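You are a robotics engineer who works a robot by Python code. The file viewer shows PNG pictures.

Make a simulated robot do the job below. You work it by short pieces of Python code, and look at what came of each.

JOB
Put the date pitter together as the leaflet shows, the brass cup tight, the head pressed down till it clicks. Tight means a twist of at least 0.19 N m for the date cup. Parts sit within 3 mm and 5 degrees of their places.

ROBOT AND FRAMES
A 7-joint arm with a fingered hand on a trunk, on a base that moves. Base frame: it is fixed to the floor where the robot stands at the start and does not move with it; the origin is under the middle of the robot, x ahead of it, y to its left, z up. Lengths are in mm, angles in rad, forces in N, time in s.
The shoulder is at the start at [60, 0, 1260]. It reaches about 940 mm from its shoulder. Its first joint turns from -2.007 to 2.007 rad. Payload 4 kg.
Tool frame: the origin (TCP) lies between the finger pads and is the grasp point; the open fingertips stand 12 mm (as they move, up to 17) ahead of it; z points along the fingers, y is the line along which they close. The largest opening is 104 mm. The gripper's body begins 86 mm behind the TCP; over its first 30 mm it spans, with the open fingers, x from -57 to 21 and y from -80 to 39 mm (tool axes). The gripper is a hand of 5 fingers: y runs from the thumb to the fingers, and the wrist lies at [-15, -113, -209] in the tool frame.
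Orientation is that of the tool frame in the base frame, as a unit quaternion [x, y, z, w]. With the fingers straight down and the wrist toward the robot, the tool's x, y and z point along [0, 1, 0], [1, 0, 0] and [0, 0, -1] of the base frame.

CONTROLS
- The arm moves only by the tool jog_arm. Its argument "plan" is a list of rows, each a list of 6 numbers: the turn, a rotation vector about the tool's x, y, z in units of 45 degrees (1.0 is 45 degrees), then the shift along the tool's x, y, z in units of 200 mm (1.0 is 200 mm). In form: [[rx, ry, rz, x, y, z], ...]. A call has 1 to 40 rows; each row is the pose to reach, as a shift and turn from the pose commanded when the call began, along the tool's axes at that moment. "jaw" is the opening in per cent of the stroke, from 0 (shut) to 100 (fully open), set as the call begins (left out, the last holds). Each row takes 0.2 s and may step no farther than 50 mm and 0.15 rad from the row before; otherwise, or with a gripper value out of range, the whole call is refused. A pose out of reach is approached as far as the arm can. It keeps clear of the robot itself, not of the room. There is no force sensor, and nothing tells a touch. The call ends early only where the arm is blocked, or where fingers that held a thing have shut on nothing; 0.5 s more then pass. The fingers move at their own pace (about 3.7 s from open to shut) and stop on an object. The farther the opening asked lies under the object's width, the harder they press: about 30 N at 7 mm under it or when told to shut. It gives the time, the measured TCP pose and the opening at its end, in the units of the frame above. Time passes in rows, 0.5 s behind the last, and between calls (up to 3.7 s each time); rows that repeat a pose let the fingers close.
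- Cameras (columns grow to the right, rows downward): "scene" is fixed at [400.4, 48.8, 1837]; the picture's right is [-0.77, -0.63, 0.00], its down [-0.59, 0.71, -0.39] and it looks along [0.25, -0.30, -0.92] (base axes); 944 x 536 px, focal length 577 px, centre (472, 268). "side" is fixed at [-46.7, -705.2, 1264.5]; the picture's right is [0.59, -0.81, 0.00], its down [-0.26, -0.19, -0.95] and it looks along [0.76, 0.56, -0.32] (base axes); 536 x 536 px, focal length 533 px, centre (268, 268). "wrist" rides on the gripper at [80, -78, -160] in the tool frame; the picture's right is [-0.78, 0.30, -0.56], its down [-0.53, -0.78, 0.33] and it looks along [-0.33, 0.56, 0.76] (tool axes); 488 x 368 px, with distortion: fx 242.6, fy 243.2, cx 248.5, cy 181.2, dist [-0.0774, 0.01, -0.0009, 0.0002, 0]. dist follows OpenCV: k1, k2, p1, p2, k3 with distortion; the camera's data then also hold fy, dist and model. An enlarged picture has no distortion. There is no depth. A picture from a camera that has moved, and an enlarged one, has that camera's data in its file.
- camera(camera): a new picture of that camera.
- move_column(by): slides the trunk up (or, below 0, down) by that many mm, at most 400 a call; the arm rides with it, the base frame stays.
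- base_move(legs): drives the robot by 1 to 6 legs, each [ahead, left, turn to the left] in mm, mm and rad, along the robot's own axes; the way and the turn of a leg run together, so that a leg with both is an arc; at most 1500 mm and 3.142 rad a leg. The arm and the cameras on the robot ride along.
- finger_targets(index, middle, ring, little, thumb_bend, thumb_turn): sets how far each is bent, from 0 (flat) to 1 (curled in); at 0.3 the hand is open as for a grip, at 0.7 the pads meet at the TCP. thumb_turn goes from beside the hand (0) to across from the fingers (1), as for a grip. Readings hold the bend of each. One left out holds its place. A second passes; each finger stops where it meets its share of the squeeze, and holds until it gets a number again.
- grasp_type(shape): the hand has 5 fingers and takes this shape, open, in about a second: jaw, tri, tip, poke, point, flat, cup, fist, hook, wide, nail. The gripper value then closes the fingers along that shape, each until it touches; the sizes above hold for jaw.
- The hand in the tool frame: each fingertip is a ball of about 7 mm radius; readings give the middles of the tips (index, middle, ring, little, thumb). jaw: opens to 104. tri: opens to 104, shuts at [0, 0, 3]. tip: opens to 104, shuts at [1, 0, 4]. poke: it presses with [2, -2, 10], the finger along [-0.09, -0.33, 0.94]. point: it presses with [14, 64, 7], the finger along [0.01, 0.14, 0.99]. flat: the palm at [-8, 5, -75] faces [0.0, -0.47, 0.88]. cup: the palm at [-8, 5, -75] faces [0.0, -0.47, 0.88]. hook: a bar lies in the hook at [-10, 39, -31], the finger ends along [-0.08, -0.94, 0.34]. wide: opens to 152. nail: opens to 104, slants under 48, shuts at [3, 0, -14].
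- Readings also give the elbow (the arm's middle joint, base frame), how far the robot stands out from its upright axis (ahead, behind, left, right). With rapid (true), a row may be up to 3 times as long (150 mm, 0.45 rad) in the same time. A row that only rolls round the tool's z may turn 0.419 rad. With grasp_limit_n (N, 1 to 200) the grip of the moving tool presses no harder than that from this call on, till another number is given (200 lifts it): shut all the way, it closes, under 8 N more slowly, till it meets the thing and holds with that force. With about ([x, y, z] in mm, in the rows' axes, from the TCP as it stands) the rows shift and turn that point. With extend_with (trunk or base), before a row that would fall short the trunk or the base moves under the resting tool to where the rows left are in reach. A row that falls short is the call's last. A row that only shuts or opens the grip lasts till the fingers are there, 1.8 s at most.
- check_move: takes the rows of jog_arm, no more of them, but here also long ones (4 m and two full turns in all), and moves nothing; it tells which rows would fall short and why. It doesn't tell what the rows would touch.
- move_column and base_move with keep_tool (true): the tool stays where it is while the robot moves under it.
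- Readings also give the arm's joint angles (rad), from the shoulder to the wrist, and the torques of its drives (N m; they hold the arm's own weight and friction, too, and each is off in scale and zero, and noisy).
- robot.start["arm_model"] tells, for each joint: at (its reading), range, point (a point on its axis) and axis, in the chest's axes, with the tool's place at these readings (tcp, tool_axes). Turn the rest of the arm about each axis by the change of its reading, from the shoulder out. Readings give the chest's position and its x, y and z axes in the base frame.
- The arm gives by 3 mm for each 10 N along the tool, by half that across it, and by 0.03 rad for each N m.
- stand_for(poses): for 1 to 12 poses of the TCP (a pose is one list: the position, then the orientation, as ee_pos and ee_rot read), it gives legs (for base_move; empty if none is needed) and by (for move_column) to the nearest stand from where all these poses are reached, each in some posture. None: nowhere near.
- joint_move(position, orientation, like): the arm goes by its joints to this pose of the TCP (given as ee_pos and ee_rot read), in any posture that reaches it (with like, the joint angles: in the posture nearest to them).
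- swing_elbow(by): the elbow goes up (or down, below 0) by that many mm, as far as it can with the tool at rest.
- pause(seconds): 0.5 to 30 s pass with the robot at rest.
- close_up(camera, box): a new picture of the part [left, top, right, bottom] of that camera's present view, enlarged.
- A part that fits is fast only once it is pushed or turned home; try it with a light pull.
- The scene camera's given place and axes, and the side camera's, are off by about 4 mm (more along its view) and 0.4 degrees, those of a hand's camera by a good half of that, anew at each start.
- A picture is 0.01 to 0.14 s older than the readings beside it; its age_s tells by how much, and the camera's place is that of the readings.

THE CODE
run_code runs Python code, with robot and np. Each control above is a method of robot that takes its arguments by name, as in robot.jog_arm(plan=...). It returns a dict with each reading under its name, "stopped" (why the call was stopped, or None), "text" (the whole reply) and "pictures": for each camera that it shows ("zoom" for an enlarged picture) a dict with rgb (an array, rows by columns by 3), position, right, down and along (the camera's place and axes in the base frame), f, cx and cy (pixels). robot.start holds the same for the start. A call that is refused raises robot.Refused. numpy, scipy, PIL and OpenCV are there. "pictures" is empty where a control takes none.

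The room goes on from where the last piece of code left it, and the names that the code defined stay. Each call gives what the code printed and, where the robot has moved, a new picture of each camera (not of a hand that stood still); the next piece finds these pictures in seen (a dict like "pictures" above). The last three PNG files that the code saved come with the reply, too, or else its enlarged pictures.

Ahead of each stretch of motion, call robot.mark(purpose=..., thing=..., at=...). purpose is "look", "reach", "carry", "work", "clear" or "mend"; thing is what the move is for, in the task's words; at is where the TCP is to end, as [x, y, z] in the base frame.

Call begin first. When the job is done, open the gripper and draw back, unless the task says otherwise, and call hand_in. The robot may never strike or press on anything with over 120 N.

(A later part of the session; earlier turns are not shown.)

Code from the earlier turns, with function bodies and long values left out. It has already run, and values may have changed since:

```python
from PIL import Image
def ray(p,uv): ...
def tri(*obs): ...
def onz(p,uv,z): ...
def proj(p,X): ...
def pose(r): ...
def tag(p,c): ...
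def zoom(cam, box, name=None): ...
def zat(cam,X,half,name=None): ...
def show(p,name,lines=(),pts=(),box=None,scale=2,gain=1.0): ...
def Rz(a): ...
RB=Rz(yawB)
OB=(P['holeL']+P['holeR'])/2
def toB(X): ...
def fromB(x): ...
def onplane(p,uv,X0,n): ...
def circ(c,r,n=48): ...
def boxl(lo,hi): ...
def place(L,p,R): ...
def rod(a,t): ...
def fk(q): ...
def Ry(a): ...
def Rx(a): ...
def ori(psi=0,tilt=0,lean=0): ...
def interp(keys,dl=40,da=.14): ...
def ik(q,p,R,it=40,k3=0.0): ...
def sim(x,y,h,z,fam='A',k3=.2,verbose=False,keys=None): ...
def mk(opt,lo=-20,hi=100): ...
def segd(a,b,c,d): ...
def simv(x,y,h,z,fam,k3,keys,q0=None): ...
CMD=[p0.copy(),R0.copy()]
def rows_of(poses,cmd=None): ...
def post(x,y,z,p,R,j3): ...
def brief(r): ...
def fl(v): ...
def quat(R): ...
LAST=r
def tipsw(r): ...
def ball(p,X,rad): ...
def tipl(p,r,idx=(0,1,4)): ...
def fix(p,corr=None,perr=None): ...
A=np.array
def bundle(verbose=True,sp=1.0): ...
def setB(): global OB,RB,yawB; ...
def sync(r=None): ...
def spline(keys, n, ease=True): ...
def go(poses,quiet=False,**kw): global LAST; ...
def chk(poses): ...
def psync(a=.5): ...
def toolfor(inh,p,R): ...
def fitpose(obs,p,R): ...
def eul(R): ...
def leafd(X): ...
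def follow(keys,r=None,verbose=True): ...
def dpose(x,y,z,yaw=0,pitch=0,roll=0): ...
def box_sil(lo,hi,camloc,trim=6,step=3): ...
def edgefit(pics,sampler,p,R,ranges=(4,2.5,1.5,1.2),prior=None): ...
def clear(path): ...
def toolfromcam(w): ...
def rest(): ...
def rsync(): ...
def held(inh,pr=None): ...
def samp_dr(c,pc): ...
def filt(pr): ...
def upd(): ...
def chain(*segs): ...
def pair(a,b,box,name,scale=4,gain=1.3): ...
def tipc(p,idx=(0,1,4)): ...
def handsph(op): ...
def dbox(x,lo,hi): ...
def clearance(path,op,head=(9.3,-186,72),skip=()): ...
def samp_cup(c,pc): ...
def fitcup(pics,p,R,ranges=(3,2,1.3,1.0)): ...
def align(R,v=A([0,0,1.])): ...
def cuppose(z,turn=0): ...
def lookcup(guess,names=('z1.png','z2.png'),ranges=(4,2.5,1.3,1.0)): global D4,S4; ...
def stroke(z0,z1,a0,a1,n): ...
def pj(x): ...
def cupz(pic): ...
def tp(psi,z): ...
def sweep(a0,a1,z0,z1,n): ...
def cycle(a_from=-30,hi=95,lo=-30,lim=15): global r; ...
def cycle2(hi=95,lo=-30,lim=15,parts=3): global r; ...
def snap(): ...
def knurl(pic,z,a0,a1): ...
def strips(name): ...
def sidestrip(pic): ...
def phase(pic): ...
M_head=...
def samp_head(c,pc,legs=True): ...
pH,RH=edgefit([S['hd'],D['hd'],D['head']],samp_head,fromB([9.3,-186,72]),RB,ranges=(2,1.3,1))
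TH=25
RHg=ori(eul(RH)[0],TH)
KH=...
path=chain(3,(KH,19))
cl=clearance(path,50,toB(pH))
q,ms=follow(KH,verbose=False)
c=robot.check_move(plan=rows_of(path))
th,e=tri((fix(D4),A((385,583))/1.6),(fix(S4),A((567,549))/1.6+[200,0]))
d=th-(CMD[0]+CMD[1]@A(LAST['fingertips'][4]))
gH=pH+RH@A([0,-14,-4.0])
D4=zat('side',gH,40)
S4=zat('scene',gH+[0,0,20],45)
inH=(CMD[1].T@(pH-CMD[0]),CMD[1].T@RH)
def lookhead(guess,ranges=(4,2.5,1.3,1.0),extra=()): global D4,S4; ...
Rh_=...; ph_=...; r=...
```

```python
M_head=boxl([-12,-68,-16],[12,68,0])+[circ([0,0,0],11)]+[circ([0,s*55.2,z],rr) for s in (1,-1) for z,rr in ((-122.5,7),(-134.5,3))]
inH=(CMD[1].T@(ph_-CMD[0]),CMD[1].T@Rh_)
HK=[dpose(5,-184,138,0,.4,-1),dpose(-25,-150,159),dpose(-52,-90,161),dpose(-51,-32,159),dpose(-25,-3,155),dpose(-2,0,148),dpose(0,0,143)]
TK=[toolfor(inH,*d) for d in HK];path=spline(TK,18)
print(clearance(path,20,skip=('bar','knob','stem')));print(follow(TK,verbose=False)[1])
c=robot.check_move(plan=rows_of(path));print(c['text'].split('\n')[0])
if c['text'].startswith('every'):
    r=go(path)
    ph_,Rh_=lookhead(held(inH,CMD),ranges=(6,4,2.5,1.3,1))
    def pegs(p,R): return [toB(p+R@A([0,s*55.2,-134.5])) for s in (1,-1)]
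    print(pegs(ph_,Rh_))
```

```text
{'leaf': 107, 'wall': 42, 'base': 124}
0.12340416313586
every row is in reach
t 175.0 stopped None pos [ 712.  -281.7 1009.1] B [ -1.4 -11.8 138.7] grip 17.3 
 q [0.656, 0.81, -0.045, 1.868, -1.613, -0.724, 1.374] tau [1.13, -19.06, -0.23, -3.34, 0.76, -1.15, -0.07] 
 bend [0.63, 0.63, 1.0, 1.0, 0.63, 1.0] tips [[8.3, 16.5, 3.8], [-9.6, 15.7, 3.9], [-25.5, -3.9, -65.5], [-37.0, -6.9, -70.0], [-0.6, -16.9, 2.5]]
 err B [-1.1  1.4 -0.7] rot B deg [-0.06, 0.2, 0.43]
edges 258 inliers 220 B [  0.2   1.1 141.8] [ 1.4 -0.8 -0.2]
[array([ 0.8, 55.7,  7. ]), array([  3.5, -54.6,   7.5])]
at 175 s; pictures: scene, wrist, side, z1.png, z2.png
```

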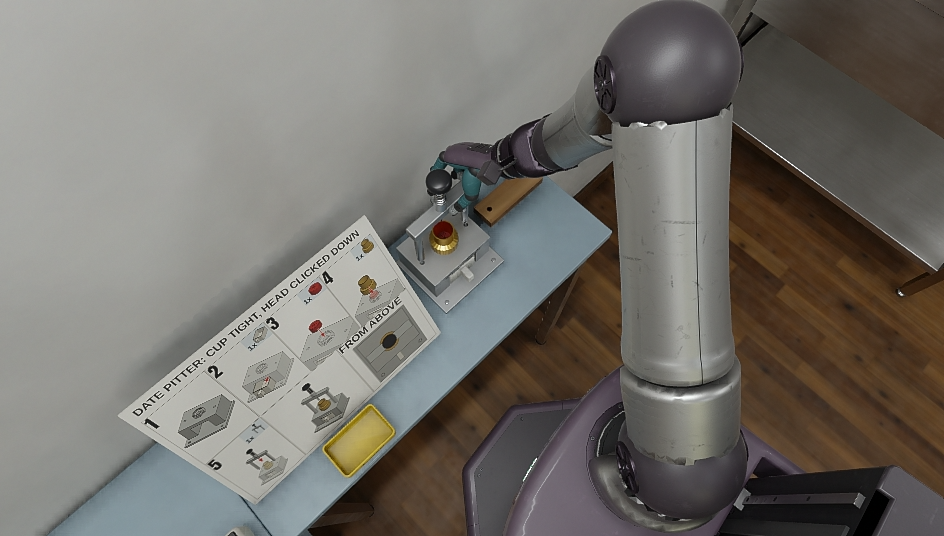

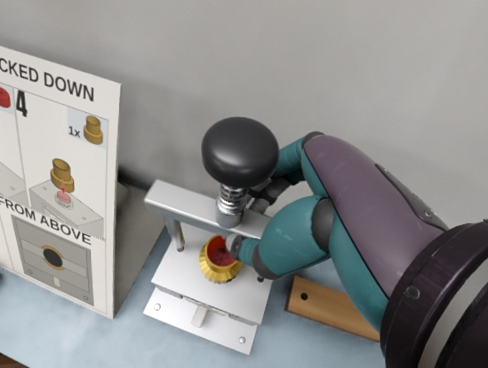

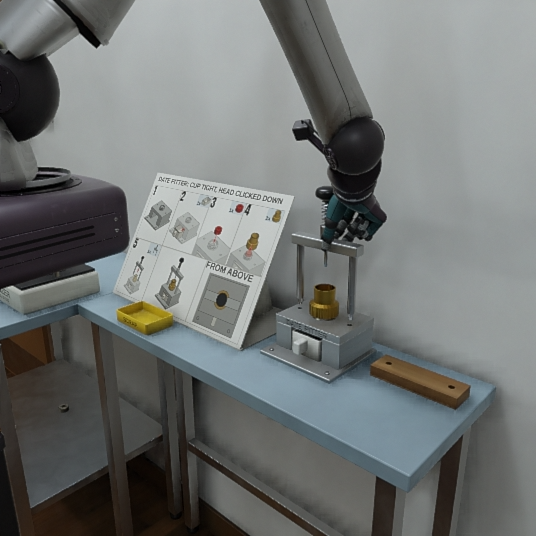

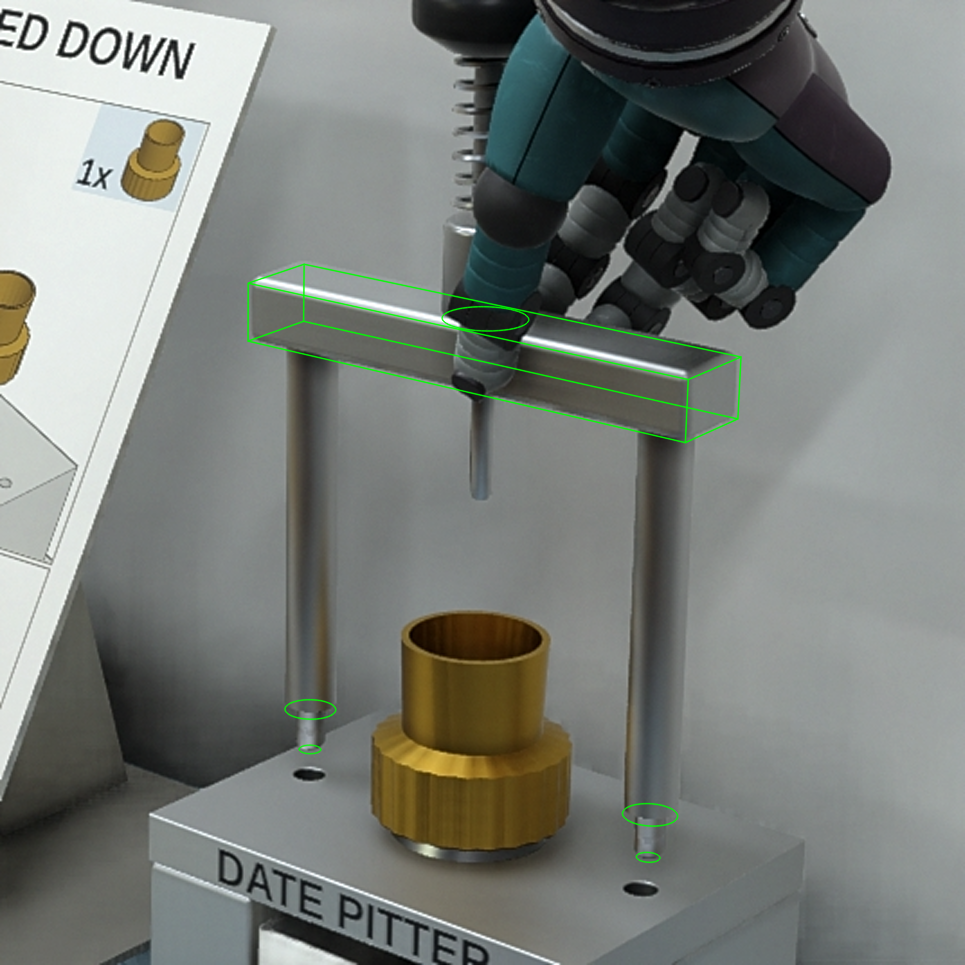

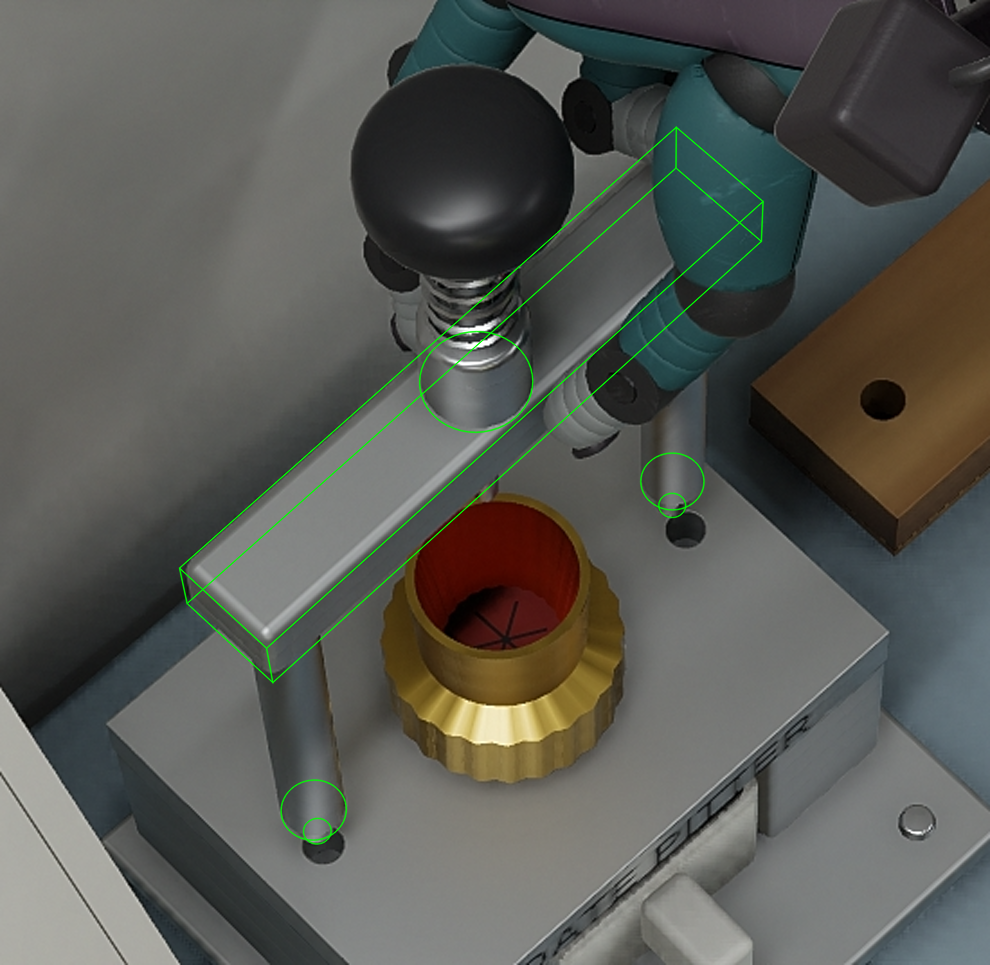

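```python
HL=[circ([0,s*55.2,0],4.5) for s in (1,-1)]
def lookpegs(guess,ranges=(3,2,1.2,.8),wire=True):
    global D4,S4,D5,S5
    c=guess[0]-[0,0,45]
    D4=zat('side',c,72);S4=zat('scene',c,58);D5=zat('side',fromB([0,0,45]),40);S5=zat('scene',fromB([0,0,45]),45)
    p,R=edgefit([D4,S4,D5,S5],samp_head,*guess,ranges=ranges);print('pegs',pegs(p,R))
    tiles=[]
    for pic in (D5,S5):
        row=[]
        for s in (1,-1):
            u=proj(fix(pic),fromB([0,s*55.2,8])).astype(int)
            show(pic,'/tmp/t.png',(place(M_head[-4:],p,R)+place(HL,OB,RB)) if wire else [],box=[u[0]-50,u[1]-55,u[0]+50,u[1]+50],scale=5,gain=1.4);row.append(np.asarray(Image.open('/tmp/t.png')))
        tiles.append(np.hstack(row))
    Image.fromarray(np.vstack(tiles)).save('z1.png');return p,R
ph_,Rh_=lookpegs((ph_,Rh_),(1.5,1,.8))
```

```text
edges 465 inliers 410 B [  0.2   1.  141.8] [ 1.4 -0.8 -0.2]
pegs [array([ 0.8, 55.7,  7.1]), array([  3.5, -54.7,   7.5])]
at 175 s; pictures: t.png, z1.png
```

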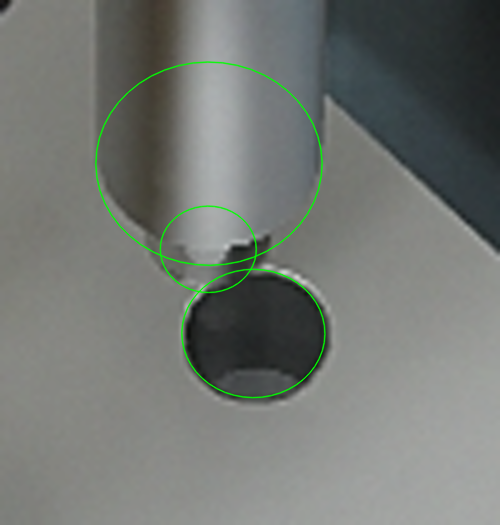

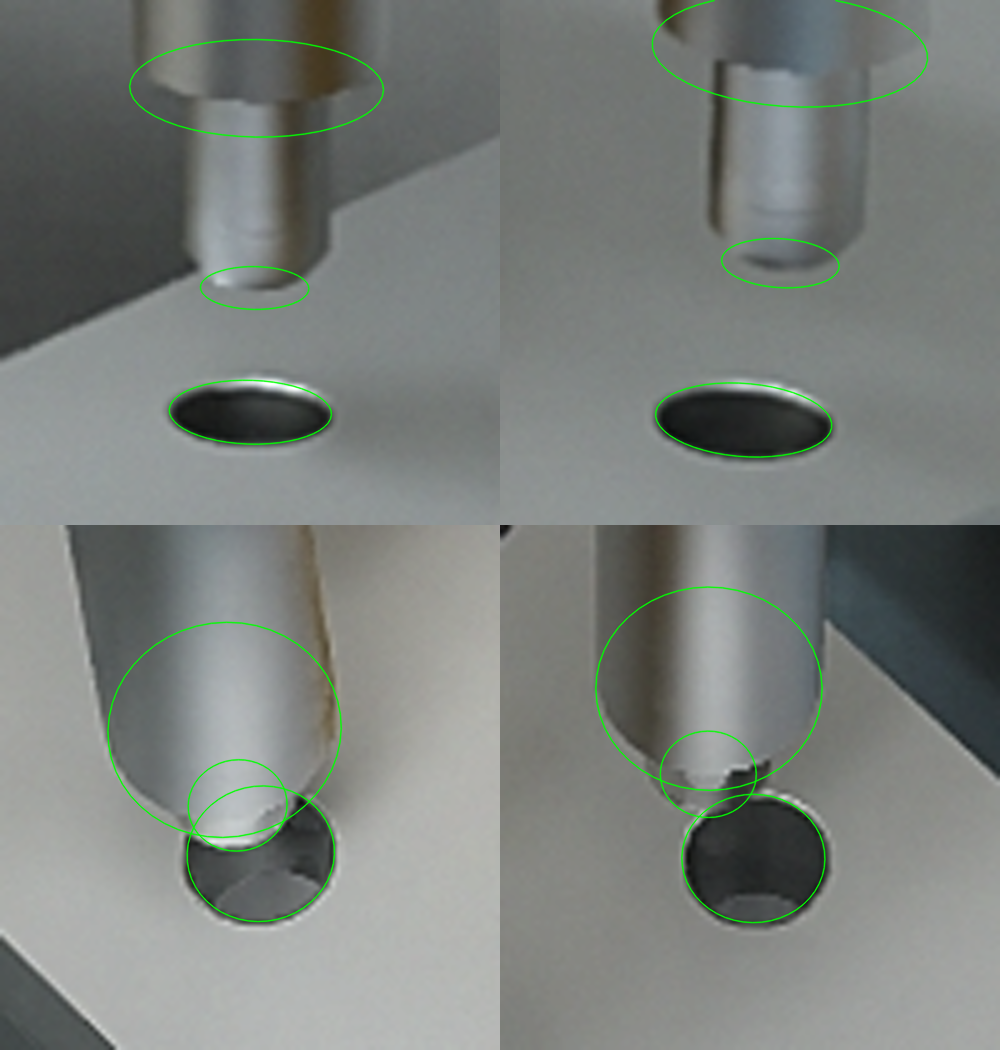

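```python
M_head=boxl([-12,-68,-16],[12,68,0])+[circ([0,0,0],11)]+[circ([0,s*55.2,z],rr) for s in (1,-1) for z,rr in ((-120.5,7),(-133.7,2.4))]
def pegs(p,R): return [toB(p+R@A([0,s*55.2,-133.7])) for s in (1,-1)]
inH=(CMD[1].T@(ph_-CMD[0]),CMD[1].T@Rh_)
r=go(spline([toolfor(inH,*dpose(-.2,0,135.5))],4),quiet=True)
ph_,Rh_=lookpegs(held(inH,CMD))
pg=pegs(ph_,Rh_);err=max(np.hypot(pg[0][0],pg[0][1]-55.2),np.hypot(pg[1][0],pg[1][1]+55.2));print('err',err)
if err<1.6 and min(pg[0][2],pg[1][2])>0:
    inH=(CMD[1].T@(ph_-CMD[0]),CMD[1].T@Rh_)
    r=go(spline([toolfor(inH,*dpose(-.2,0,133.5)),toolfor(inH,*dpose(-.2,0,126))],6))
    ph_,Rh_=lookpegs(held(inH,CMD),(5,3,2,1.2,.8))
```

```text
err B [-0.1  1.5 -2.2] rot B deg [-0.02, -0.13, 0.27]
edges 455 inliers 402 B [  0.6  -0.1 135. ] [-0.8 -0.   0.1]
pegs [array([ 1.4, 55.4,  1.4]), array([ -0.2, -54.9,   1.2])]
err 1.443382418440527
t 177.9 stopped None pos [ 712.3 -280.   998.2] B [ -1.3 -10.1 127.8] grip 18.1 
 q [0.656, 0.841, -0.042, 1.859, -1.588, -0.719, 1.354] tau [1.83, -13.14, -2.8, -1.97, -0.18, 0.98, -0.39] 
 bend [0.63, 0.64, 1.0, 1.0, 0.63, 1.0] tips [[9.2, 16.4, 4.9], [-8.9, 15.7, 3.4], [-25.5, -3.9, -65.5], [-37.0, -6.9, -70.0], [0.7, -17.9, 3.1]]
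 err B [0.4 4.1 3.7] rot B deg [0.11, -0.25, 0.49]
edges 477 inliers 428 B [  0.1   3.3 131.9] [-1.1  0.5 -1.6]
pegs [array([-0.2, 54.8, -3.3]), array([ -2.2, -55.6,  -0.2])]
at 178 s; pictures: scene, wrist, side, t.png, z1.png
```

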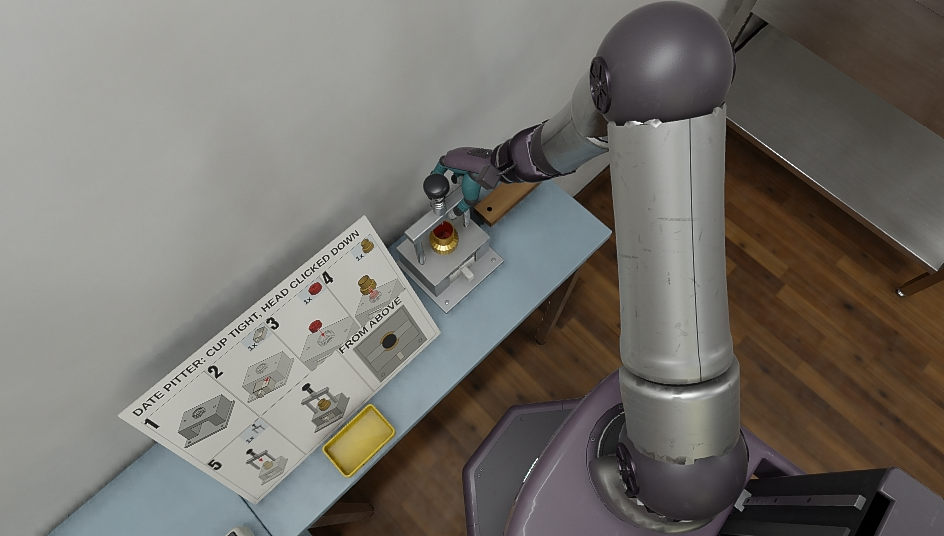

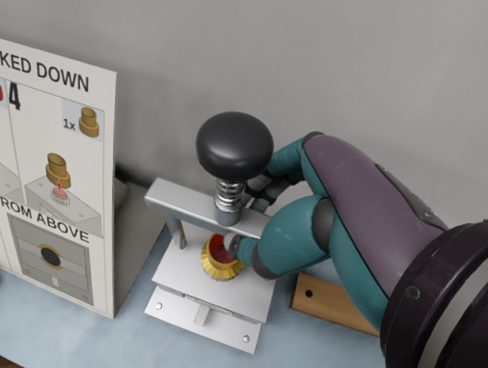

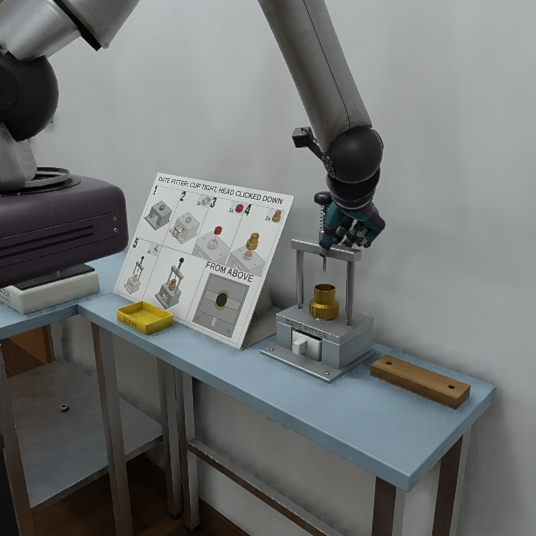

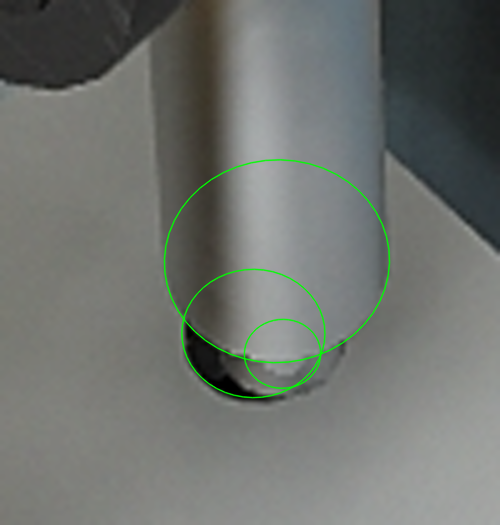

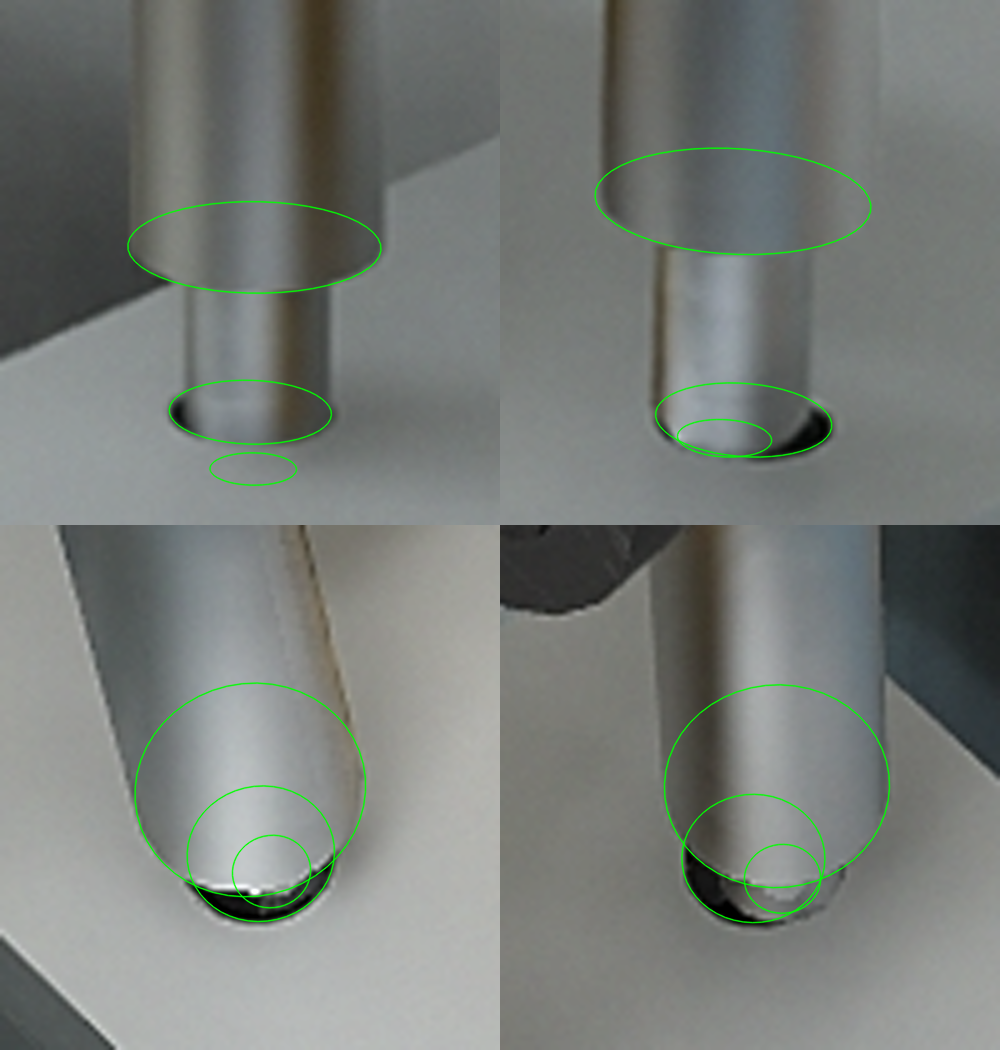

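```python
def about(pr,c,Rw,d=(0,0,0)): return c+Rw@(pr[0]-c)+RB@A(d,float),Rw@pr[1]
hl=fromB([0,55.2,0]);c0=(CMD[0].copy(),CMD[1].copy())
robot.mark(purpose='mend',thing='head',at=fl(c0[0]+[0,0,7]))
r=go([about(c0,hl,Rz(0),(0,0,4)),about(c0,hl,Rz(.4),(0,0,7)),about(c0,hl,Rz(1.0),(0,0,7.5)),about(c0,hl,Rz(1.1),(0,0,7))],quiet=True)
ph_,Rh_=lookpegs((ph_+[0,0,1],Rh_),(4,3,2,1.2,.8));print(r['joint torques'])
```

```text
err B [-1.6  2.3 -0.8] rot B deg [-0.17, 0.12, 0.24]
edges 468 inliers 420 B [ -0.2   1.  133. ] [-0.6  0.6 -0.6]
pegs [array([-1. , 54.7, -1.3]), array([ -2.2, -55.7,  -0.1])]
[0.77, -19.43, -0.79, -3.67, 0.55, -1.06, -0.05]
at 179 s; pictures: scene, wrist, side, t.png, z1.png
```

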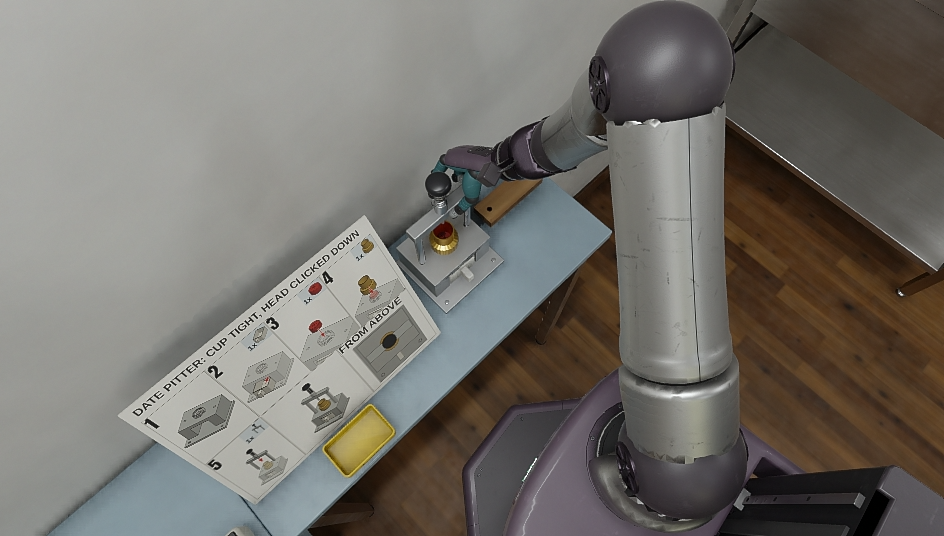

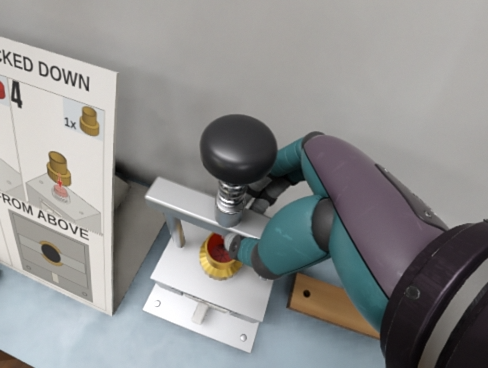

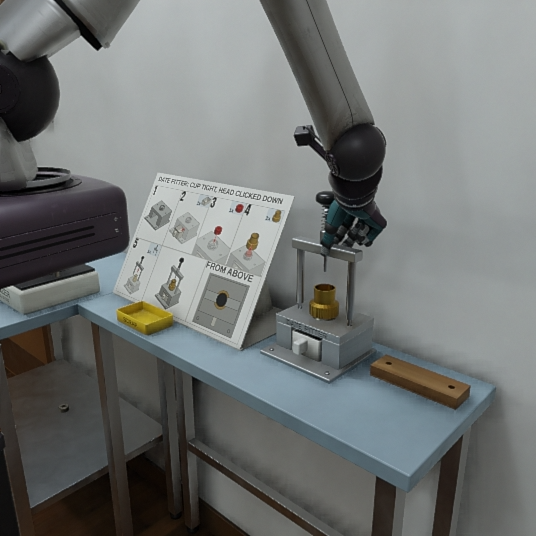

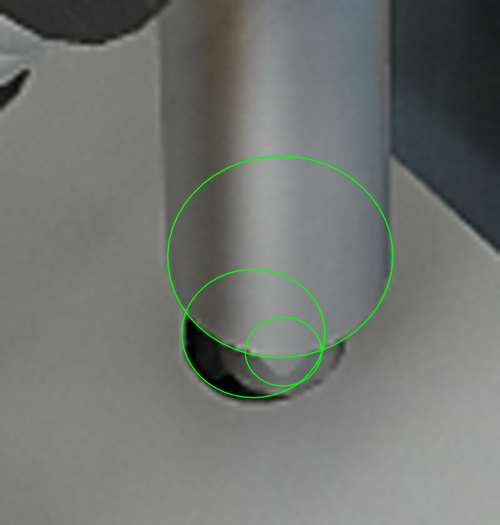

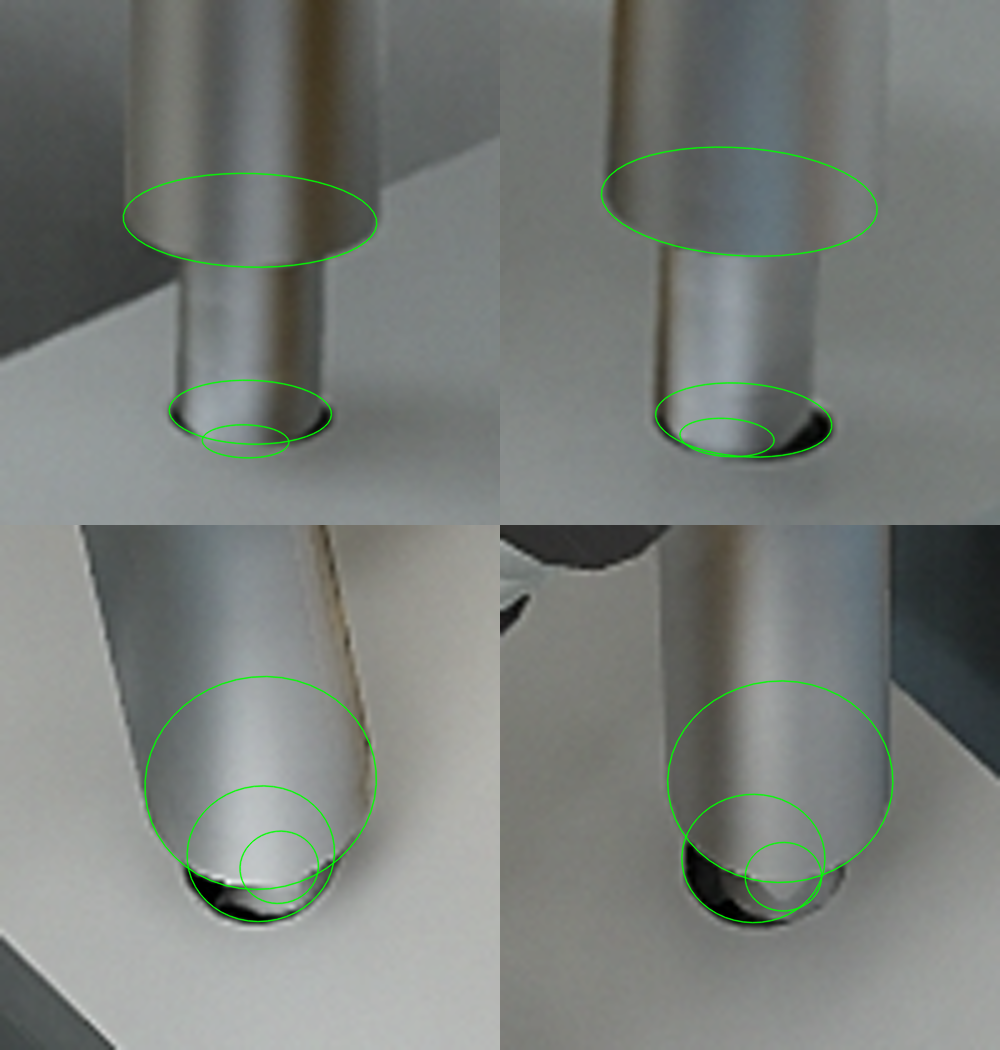

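```python
inH=(CMD[1].T@(ph_-CMD[0]),CMD[1].T@Rh_)
r=go(spline([toolfor(inH,*dpose(0,.3,133.5,0,-.25,-.15))],3),quiet=True)
ph_,Rh_=lookpegs(held(inH,CMD));print(r['joint torques'])
```

```text
err B [-0.7  1.2 -1.9] rot B deg [-0.28, -0.0, 0.19]
edges 471 inliers 422 B [  0.4  -0.6 134.2] [ 2.8 -0.3  0.3]
pegs [array([-1.7, 55.4,  0.8]), array([  3.7, -54.9,   0.2])]
[1.23, -19.25, 0.22, -3.52, 0.69, -1.2, -0.06]
at 180 s; pictures: scene, wrist, side, t.png, z1.png
```

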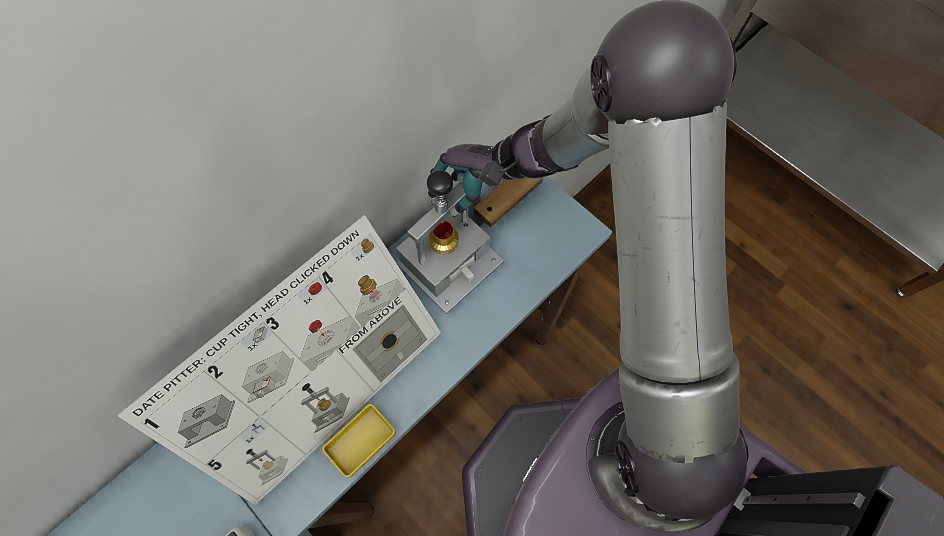

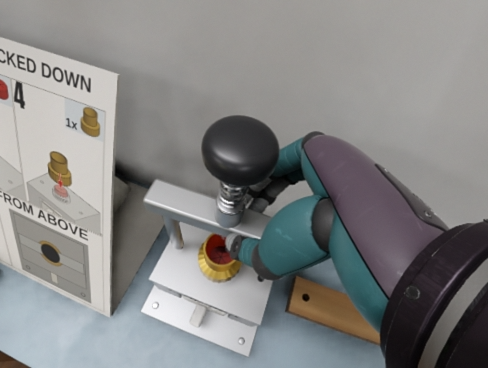

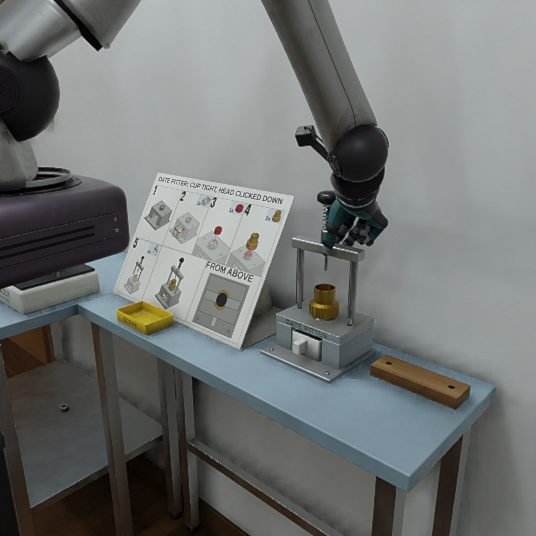

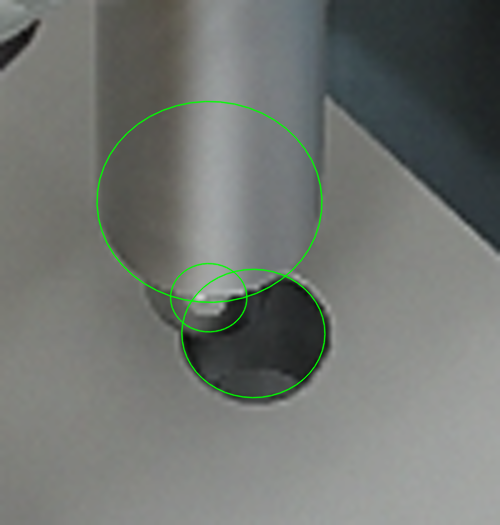

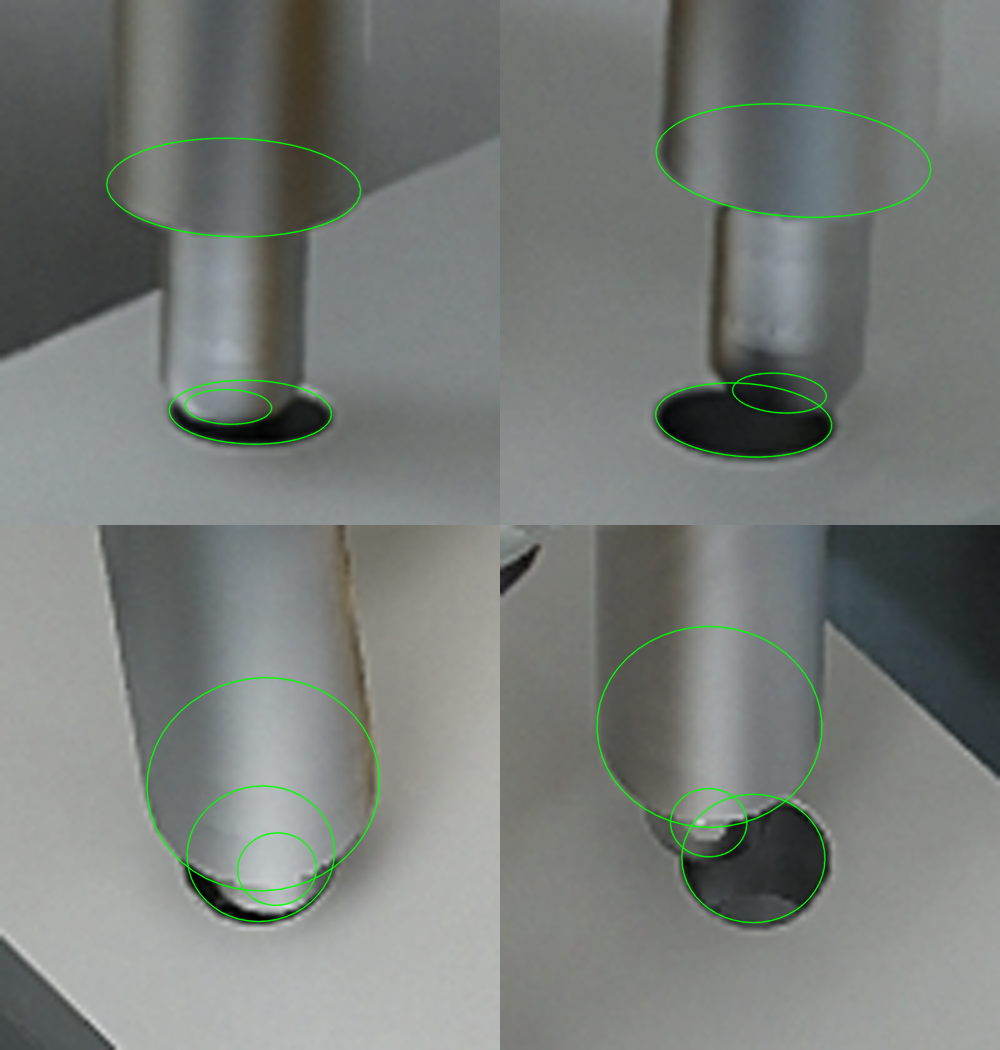

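```python
ph_,Rh_=lookpegs((ph_,Rh_))
inH=(CMD[1].T@(ph_-CMD[0]),CMD[1].T@Rh_)
y_=eul(Rh_)[0]
r=go(spline([toolfor(inH,*dpose(0,0,134.6,.13*y_,0,0))],4),quiet=True)
ph_,Rh_=lookpegs(held(inH,CMD));print(r['joint torques'])
```

```text
edges 463 inliers 414 B [  0.4  -0.6 134.2] [ 2.8 -0.3  0.3]
pegs [array([-1.7, 55.3,  0.8]), array([  3.8, -54.9,   0.2])]
 err B [-2.   2.1 -0.4] rot B deg [-0.33, 0.24, 0.18]
edges 473 inliers 421 B [ -1.    0.1 134.1] [0.4 0.  0.1]
pegs [array([-1.5, 55.5,  0.5]), array([ -0.6, -54.9,   0.4])]
[0.7, -19.41, -0.04, -3.3, 0.71, -1.03, -0.09]
at 181 s; pictures: scene, wrist, side, t.png, z1.png
```

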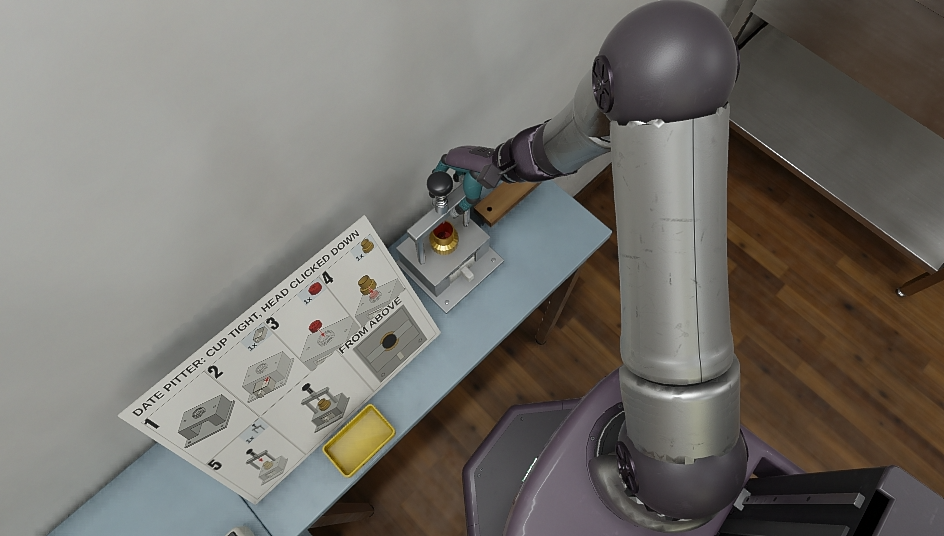

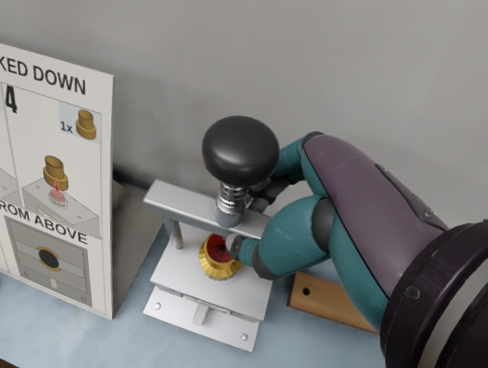

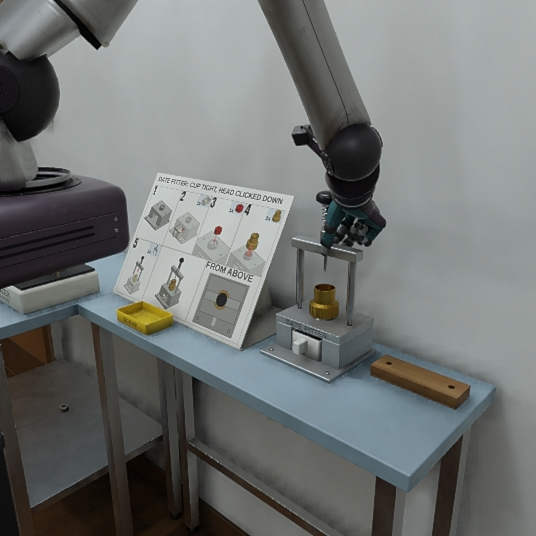

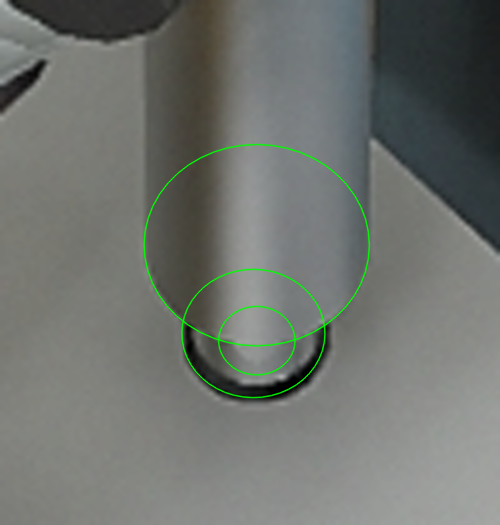

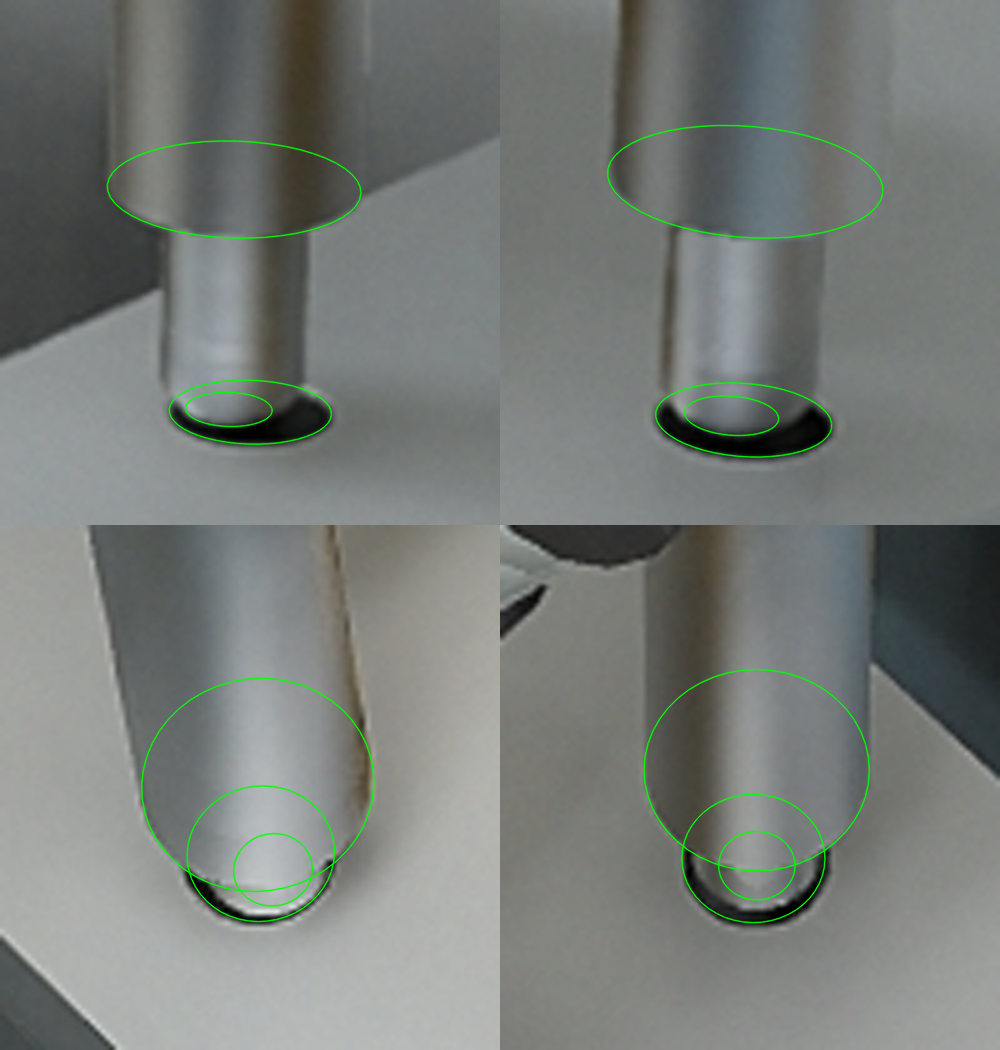

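```python
robot.mark(purpose='carry',thing='head',at=fl(CMD[0]-[0,0,13]))
inH=(CMD[1].T@(ph_-CMD[0]),CMD[1].T@Rh_)
c0=(CMD[0].copy(),CMD[1].copy())
r=go([(c0[0]+RB@A(d),c0[1]) for d in ((.7,-.1,-.7),(.9,-.2,-2),(.9,-.2,-3.5),(.9,-.2,-5))],quiet=True)
ph_,Rh_=lookpegs(held(inH,CMD),(4,3,2,1.2,.8));print(r['joint torques'])
if max(p[2] for p in pegs(ph_,Rh_))<-2:
    r=go(spline([(CMD[0]-[0,0,8],CMD[1])],5))
    ph_,Rh_=lookpegs((ph_-[0,0,5],Rh_),(5,3,2,1.2,.8));print('cmd z',toB(held(inH,CMD)[0]))
```

```text
err B [ 0.3  1.2 -1.3] rot B deg [-0.33, 0.24, 0.18]
edges 471 inliers 401 B [  1.4  -0.5 129.9] [-0.2  0.7  0.1]
pegs [array([-0.1, 55. , -3.7]), array([ -0.4, -55.4,  -3.9])]
[0.53, -17.55, -1.17, -3.18, 0.33, -0.7, -0.1]
t 184.0 stopped None pos [ 714.7 -283.1  991.9] B [  1.4 -12.9 121.5] grip 17.3 
 q [0.66, 0.857, -0.042, 1.855, -1.557, -0.712, 1.33] tau [1.29, -14.4, -1.28, -1.27, 0.09, 0.26, -0.29] 
 bend [0.63, 0.63, 1.0, 1.0, 0.62, 1.0] tips [[8.5, 15.6, 3.6], [-8.0, 16.5, 3.3], [-25.5, -3.9, -65.5], [-37.0, -6.9, -70.0], [-0.1, -17.3, 3.7]]
 err B [1.5 1.5 2.5] rot B deg [-0.14, 0.07, 0.22]
edges 482 inliers 414 B [  2.1  -0.8 125.6] [-0.1  1.   0.3]
pegs [array([-0.2, 55.2, -7.8]), array([ -0.4, -55.2,  -8.4])]
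cmd z [ -0.1  -0.1 121.1]
at 184 s; pictures: scene, wrist, side, t.png, z1.png
```

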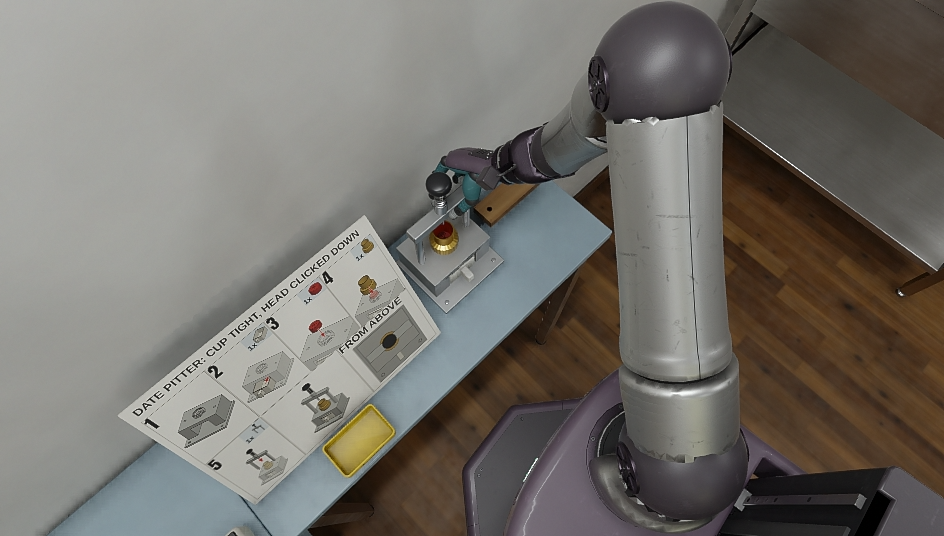

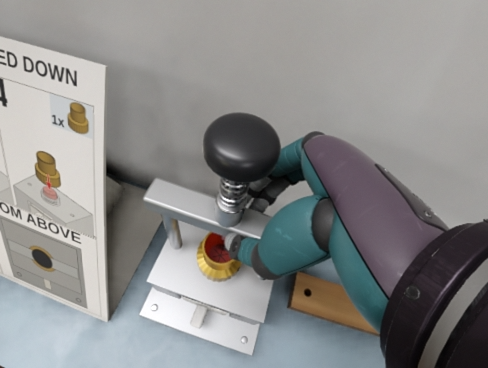

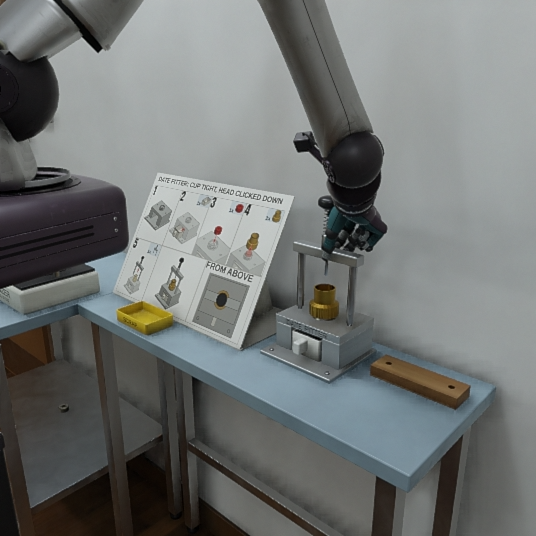

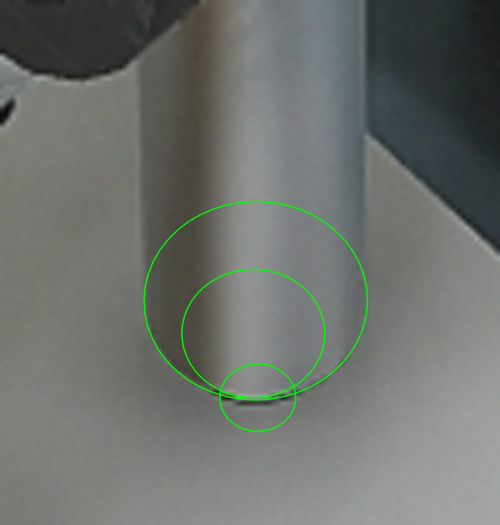

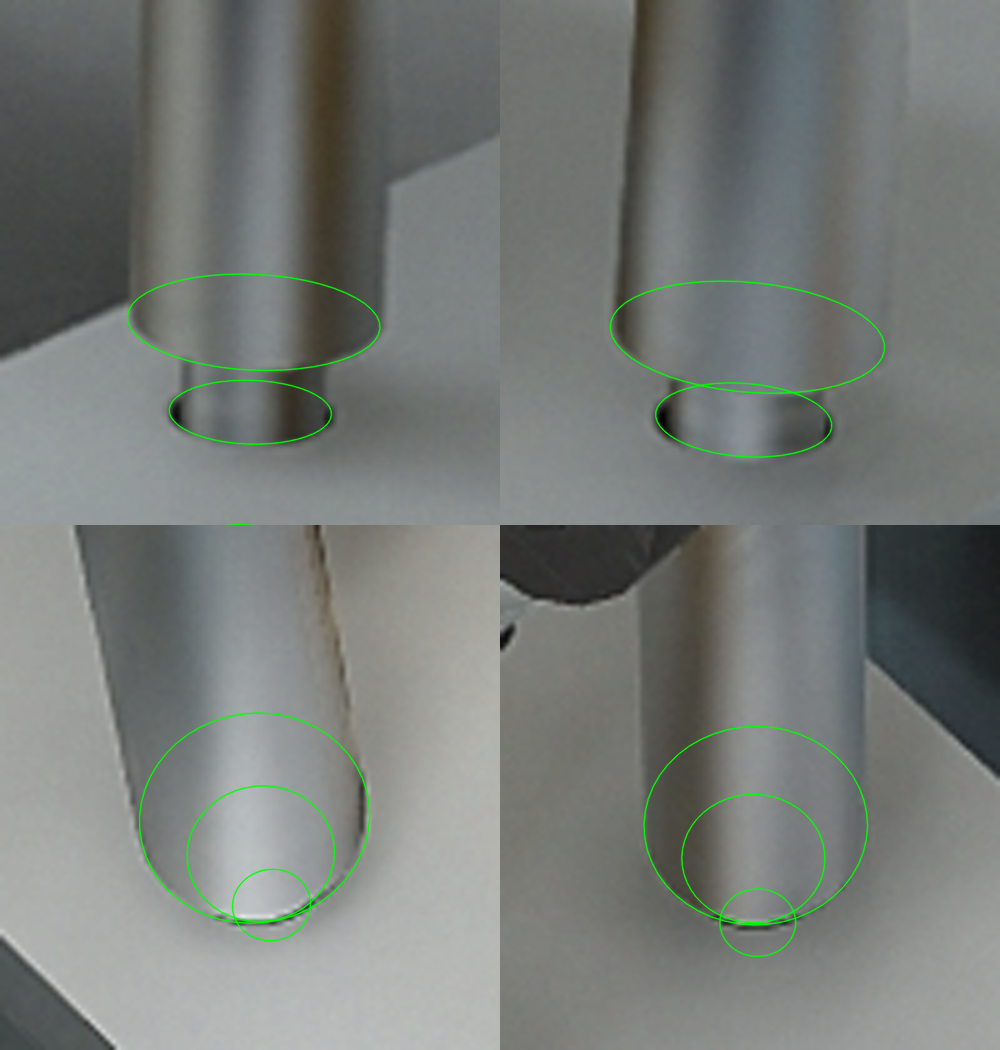

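```python
robot.mark(purpose='work',thing='head',at=fl(CMD[0]-[0,0,8]))
def press(d,n=5,**kw):
    global r,ph_,Rh_
    r=go(spline([(CMD[0]+RB@A(d,float),CMD[1])],n),**kw)
    ph_,Rh_=lookpegs((ph_+[0,0,np.sign(d[2])*1.5],Rh_),(5,3,2,1.2,.8))
    pr=rest();pm=(pr[0]+pose(r)[0])/2
    print('cmd z',toB(held(inH,CMD)[0]),'force ~%.0f N'%((r['joint torques'][1]+19.3)/.47),'tips on bar',[(pm+CMD[1]@A(r['fingertips'][i])-ph_)@Rh_ for i in (0,1,4)])
    show(zat('side',ph_,40),'z2.png',scale=1.5,gain=1.3)
press((-1.6,.5,-5.5),grasp_limit_n=30)
```

```text
t 185.3 stopped None pos [ 711.7 -284.   986.8] B [ -1.5 -14.2 116.4] grip 16.6 
 q [0.667, 0.869, -0.038, 1.855, -1.543, -0.717, 1.306] tau [0.75, -13.48, -0.71, -0.89, -0.18, 0.36, -0.35] 
 bend [0.63, 0.64, 1.0, 1.0, 0.62, 1.0] tips [[8.5, 15.6, 3.6], [-9.2, 14.9, 2.5], [-25.5, -3.9, -65.5], [-37.0, -6.9, -70.0], [-0.1, -17.3, 3.7]]
 err B [ 0.2 -0.2  2.9] rot B deg [-0.07, -0.22, 0.4]
edges 477 inliers 411 B [  0.1  -1.4 121.5] [-0.2  0.2  0.8]
pegs [array([ -0.1,  55.6, -11.4]), array([ -0.4, -54.8, -12.9])]
cmd z [ -1.7   0.4 115.6] force ~12 N tips on bar [array([15.3, -4. , -4.1]), array([ 14.4, -20.3, -11.1]), array([-17.7, -11. ,  -8.5])]
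at 185 s; pictures: scene, wrist, side, t.png, z1.png, z2.png
```

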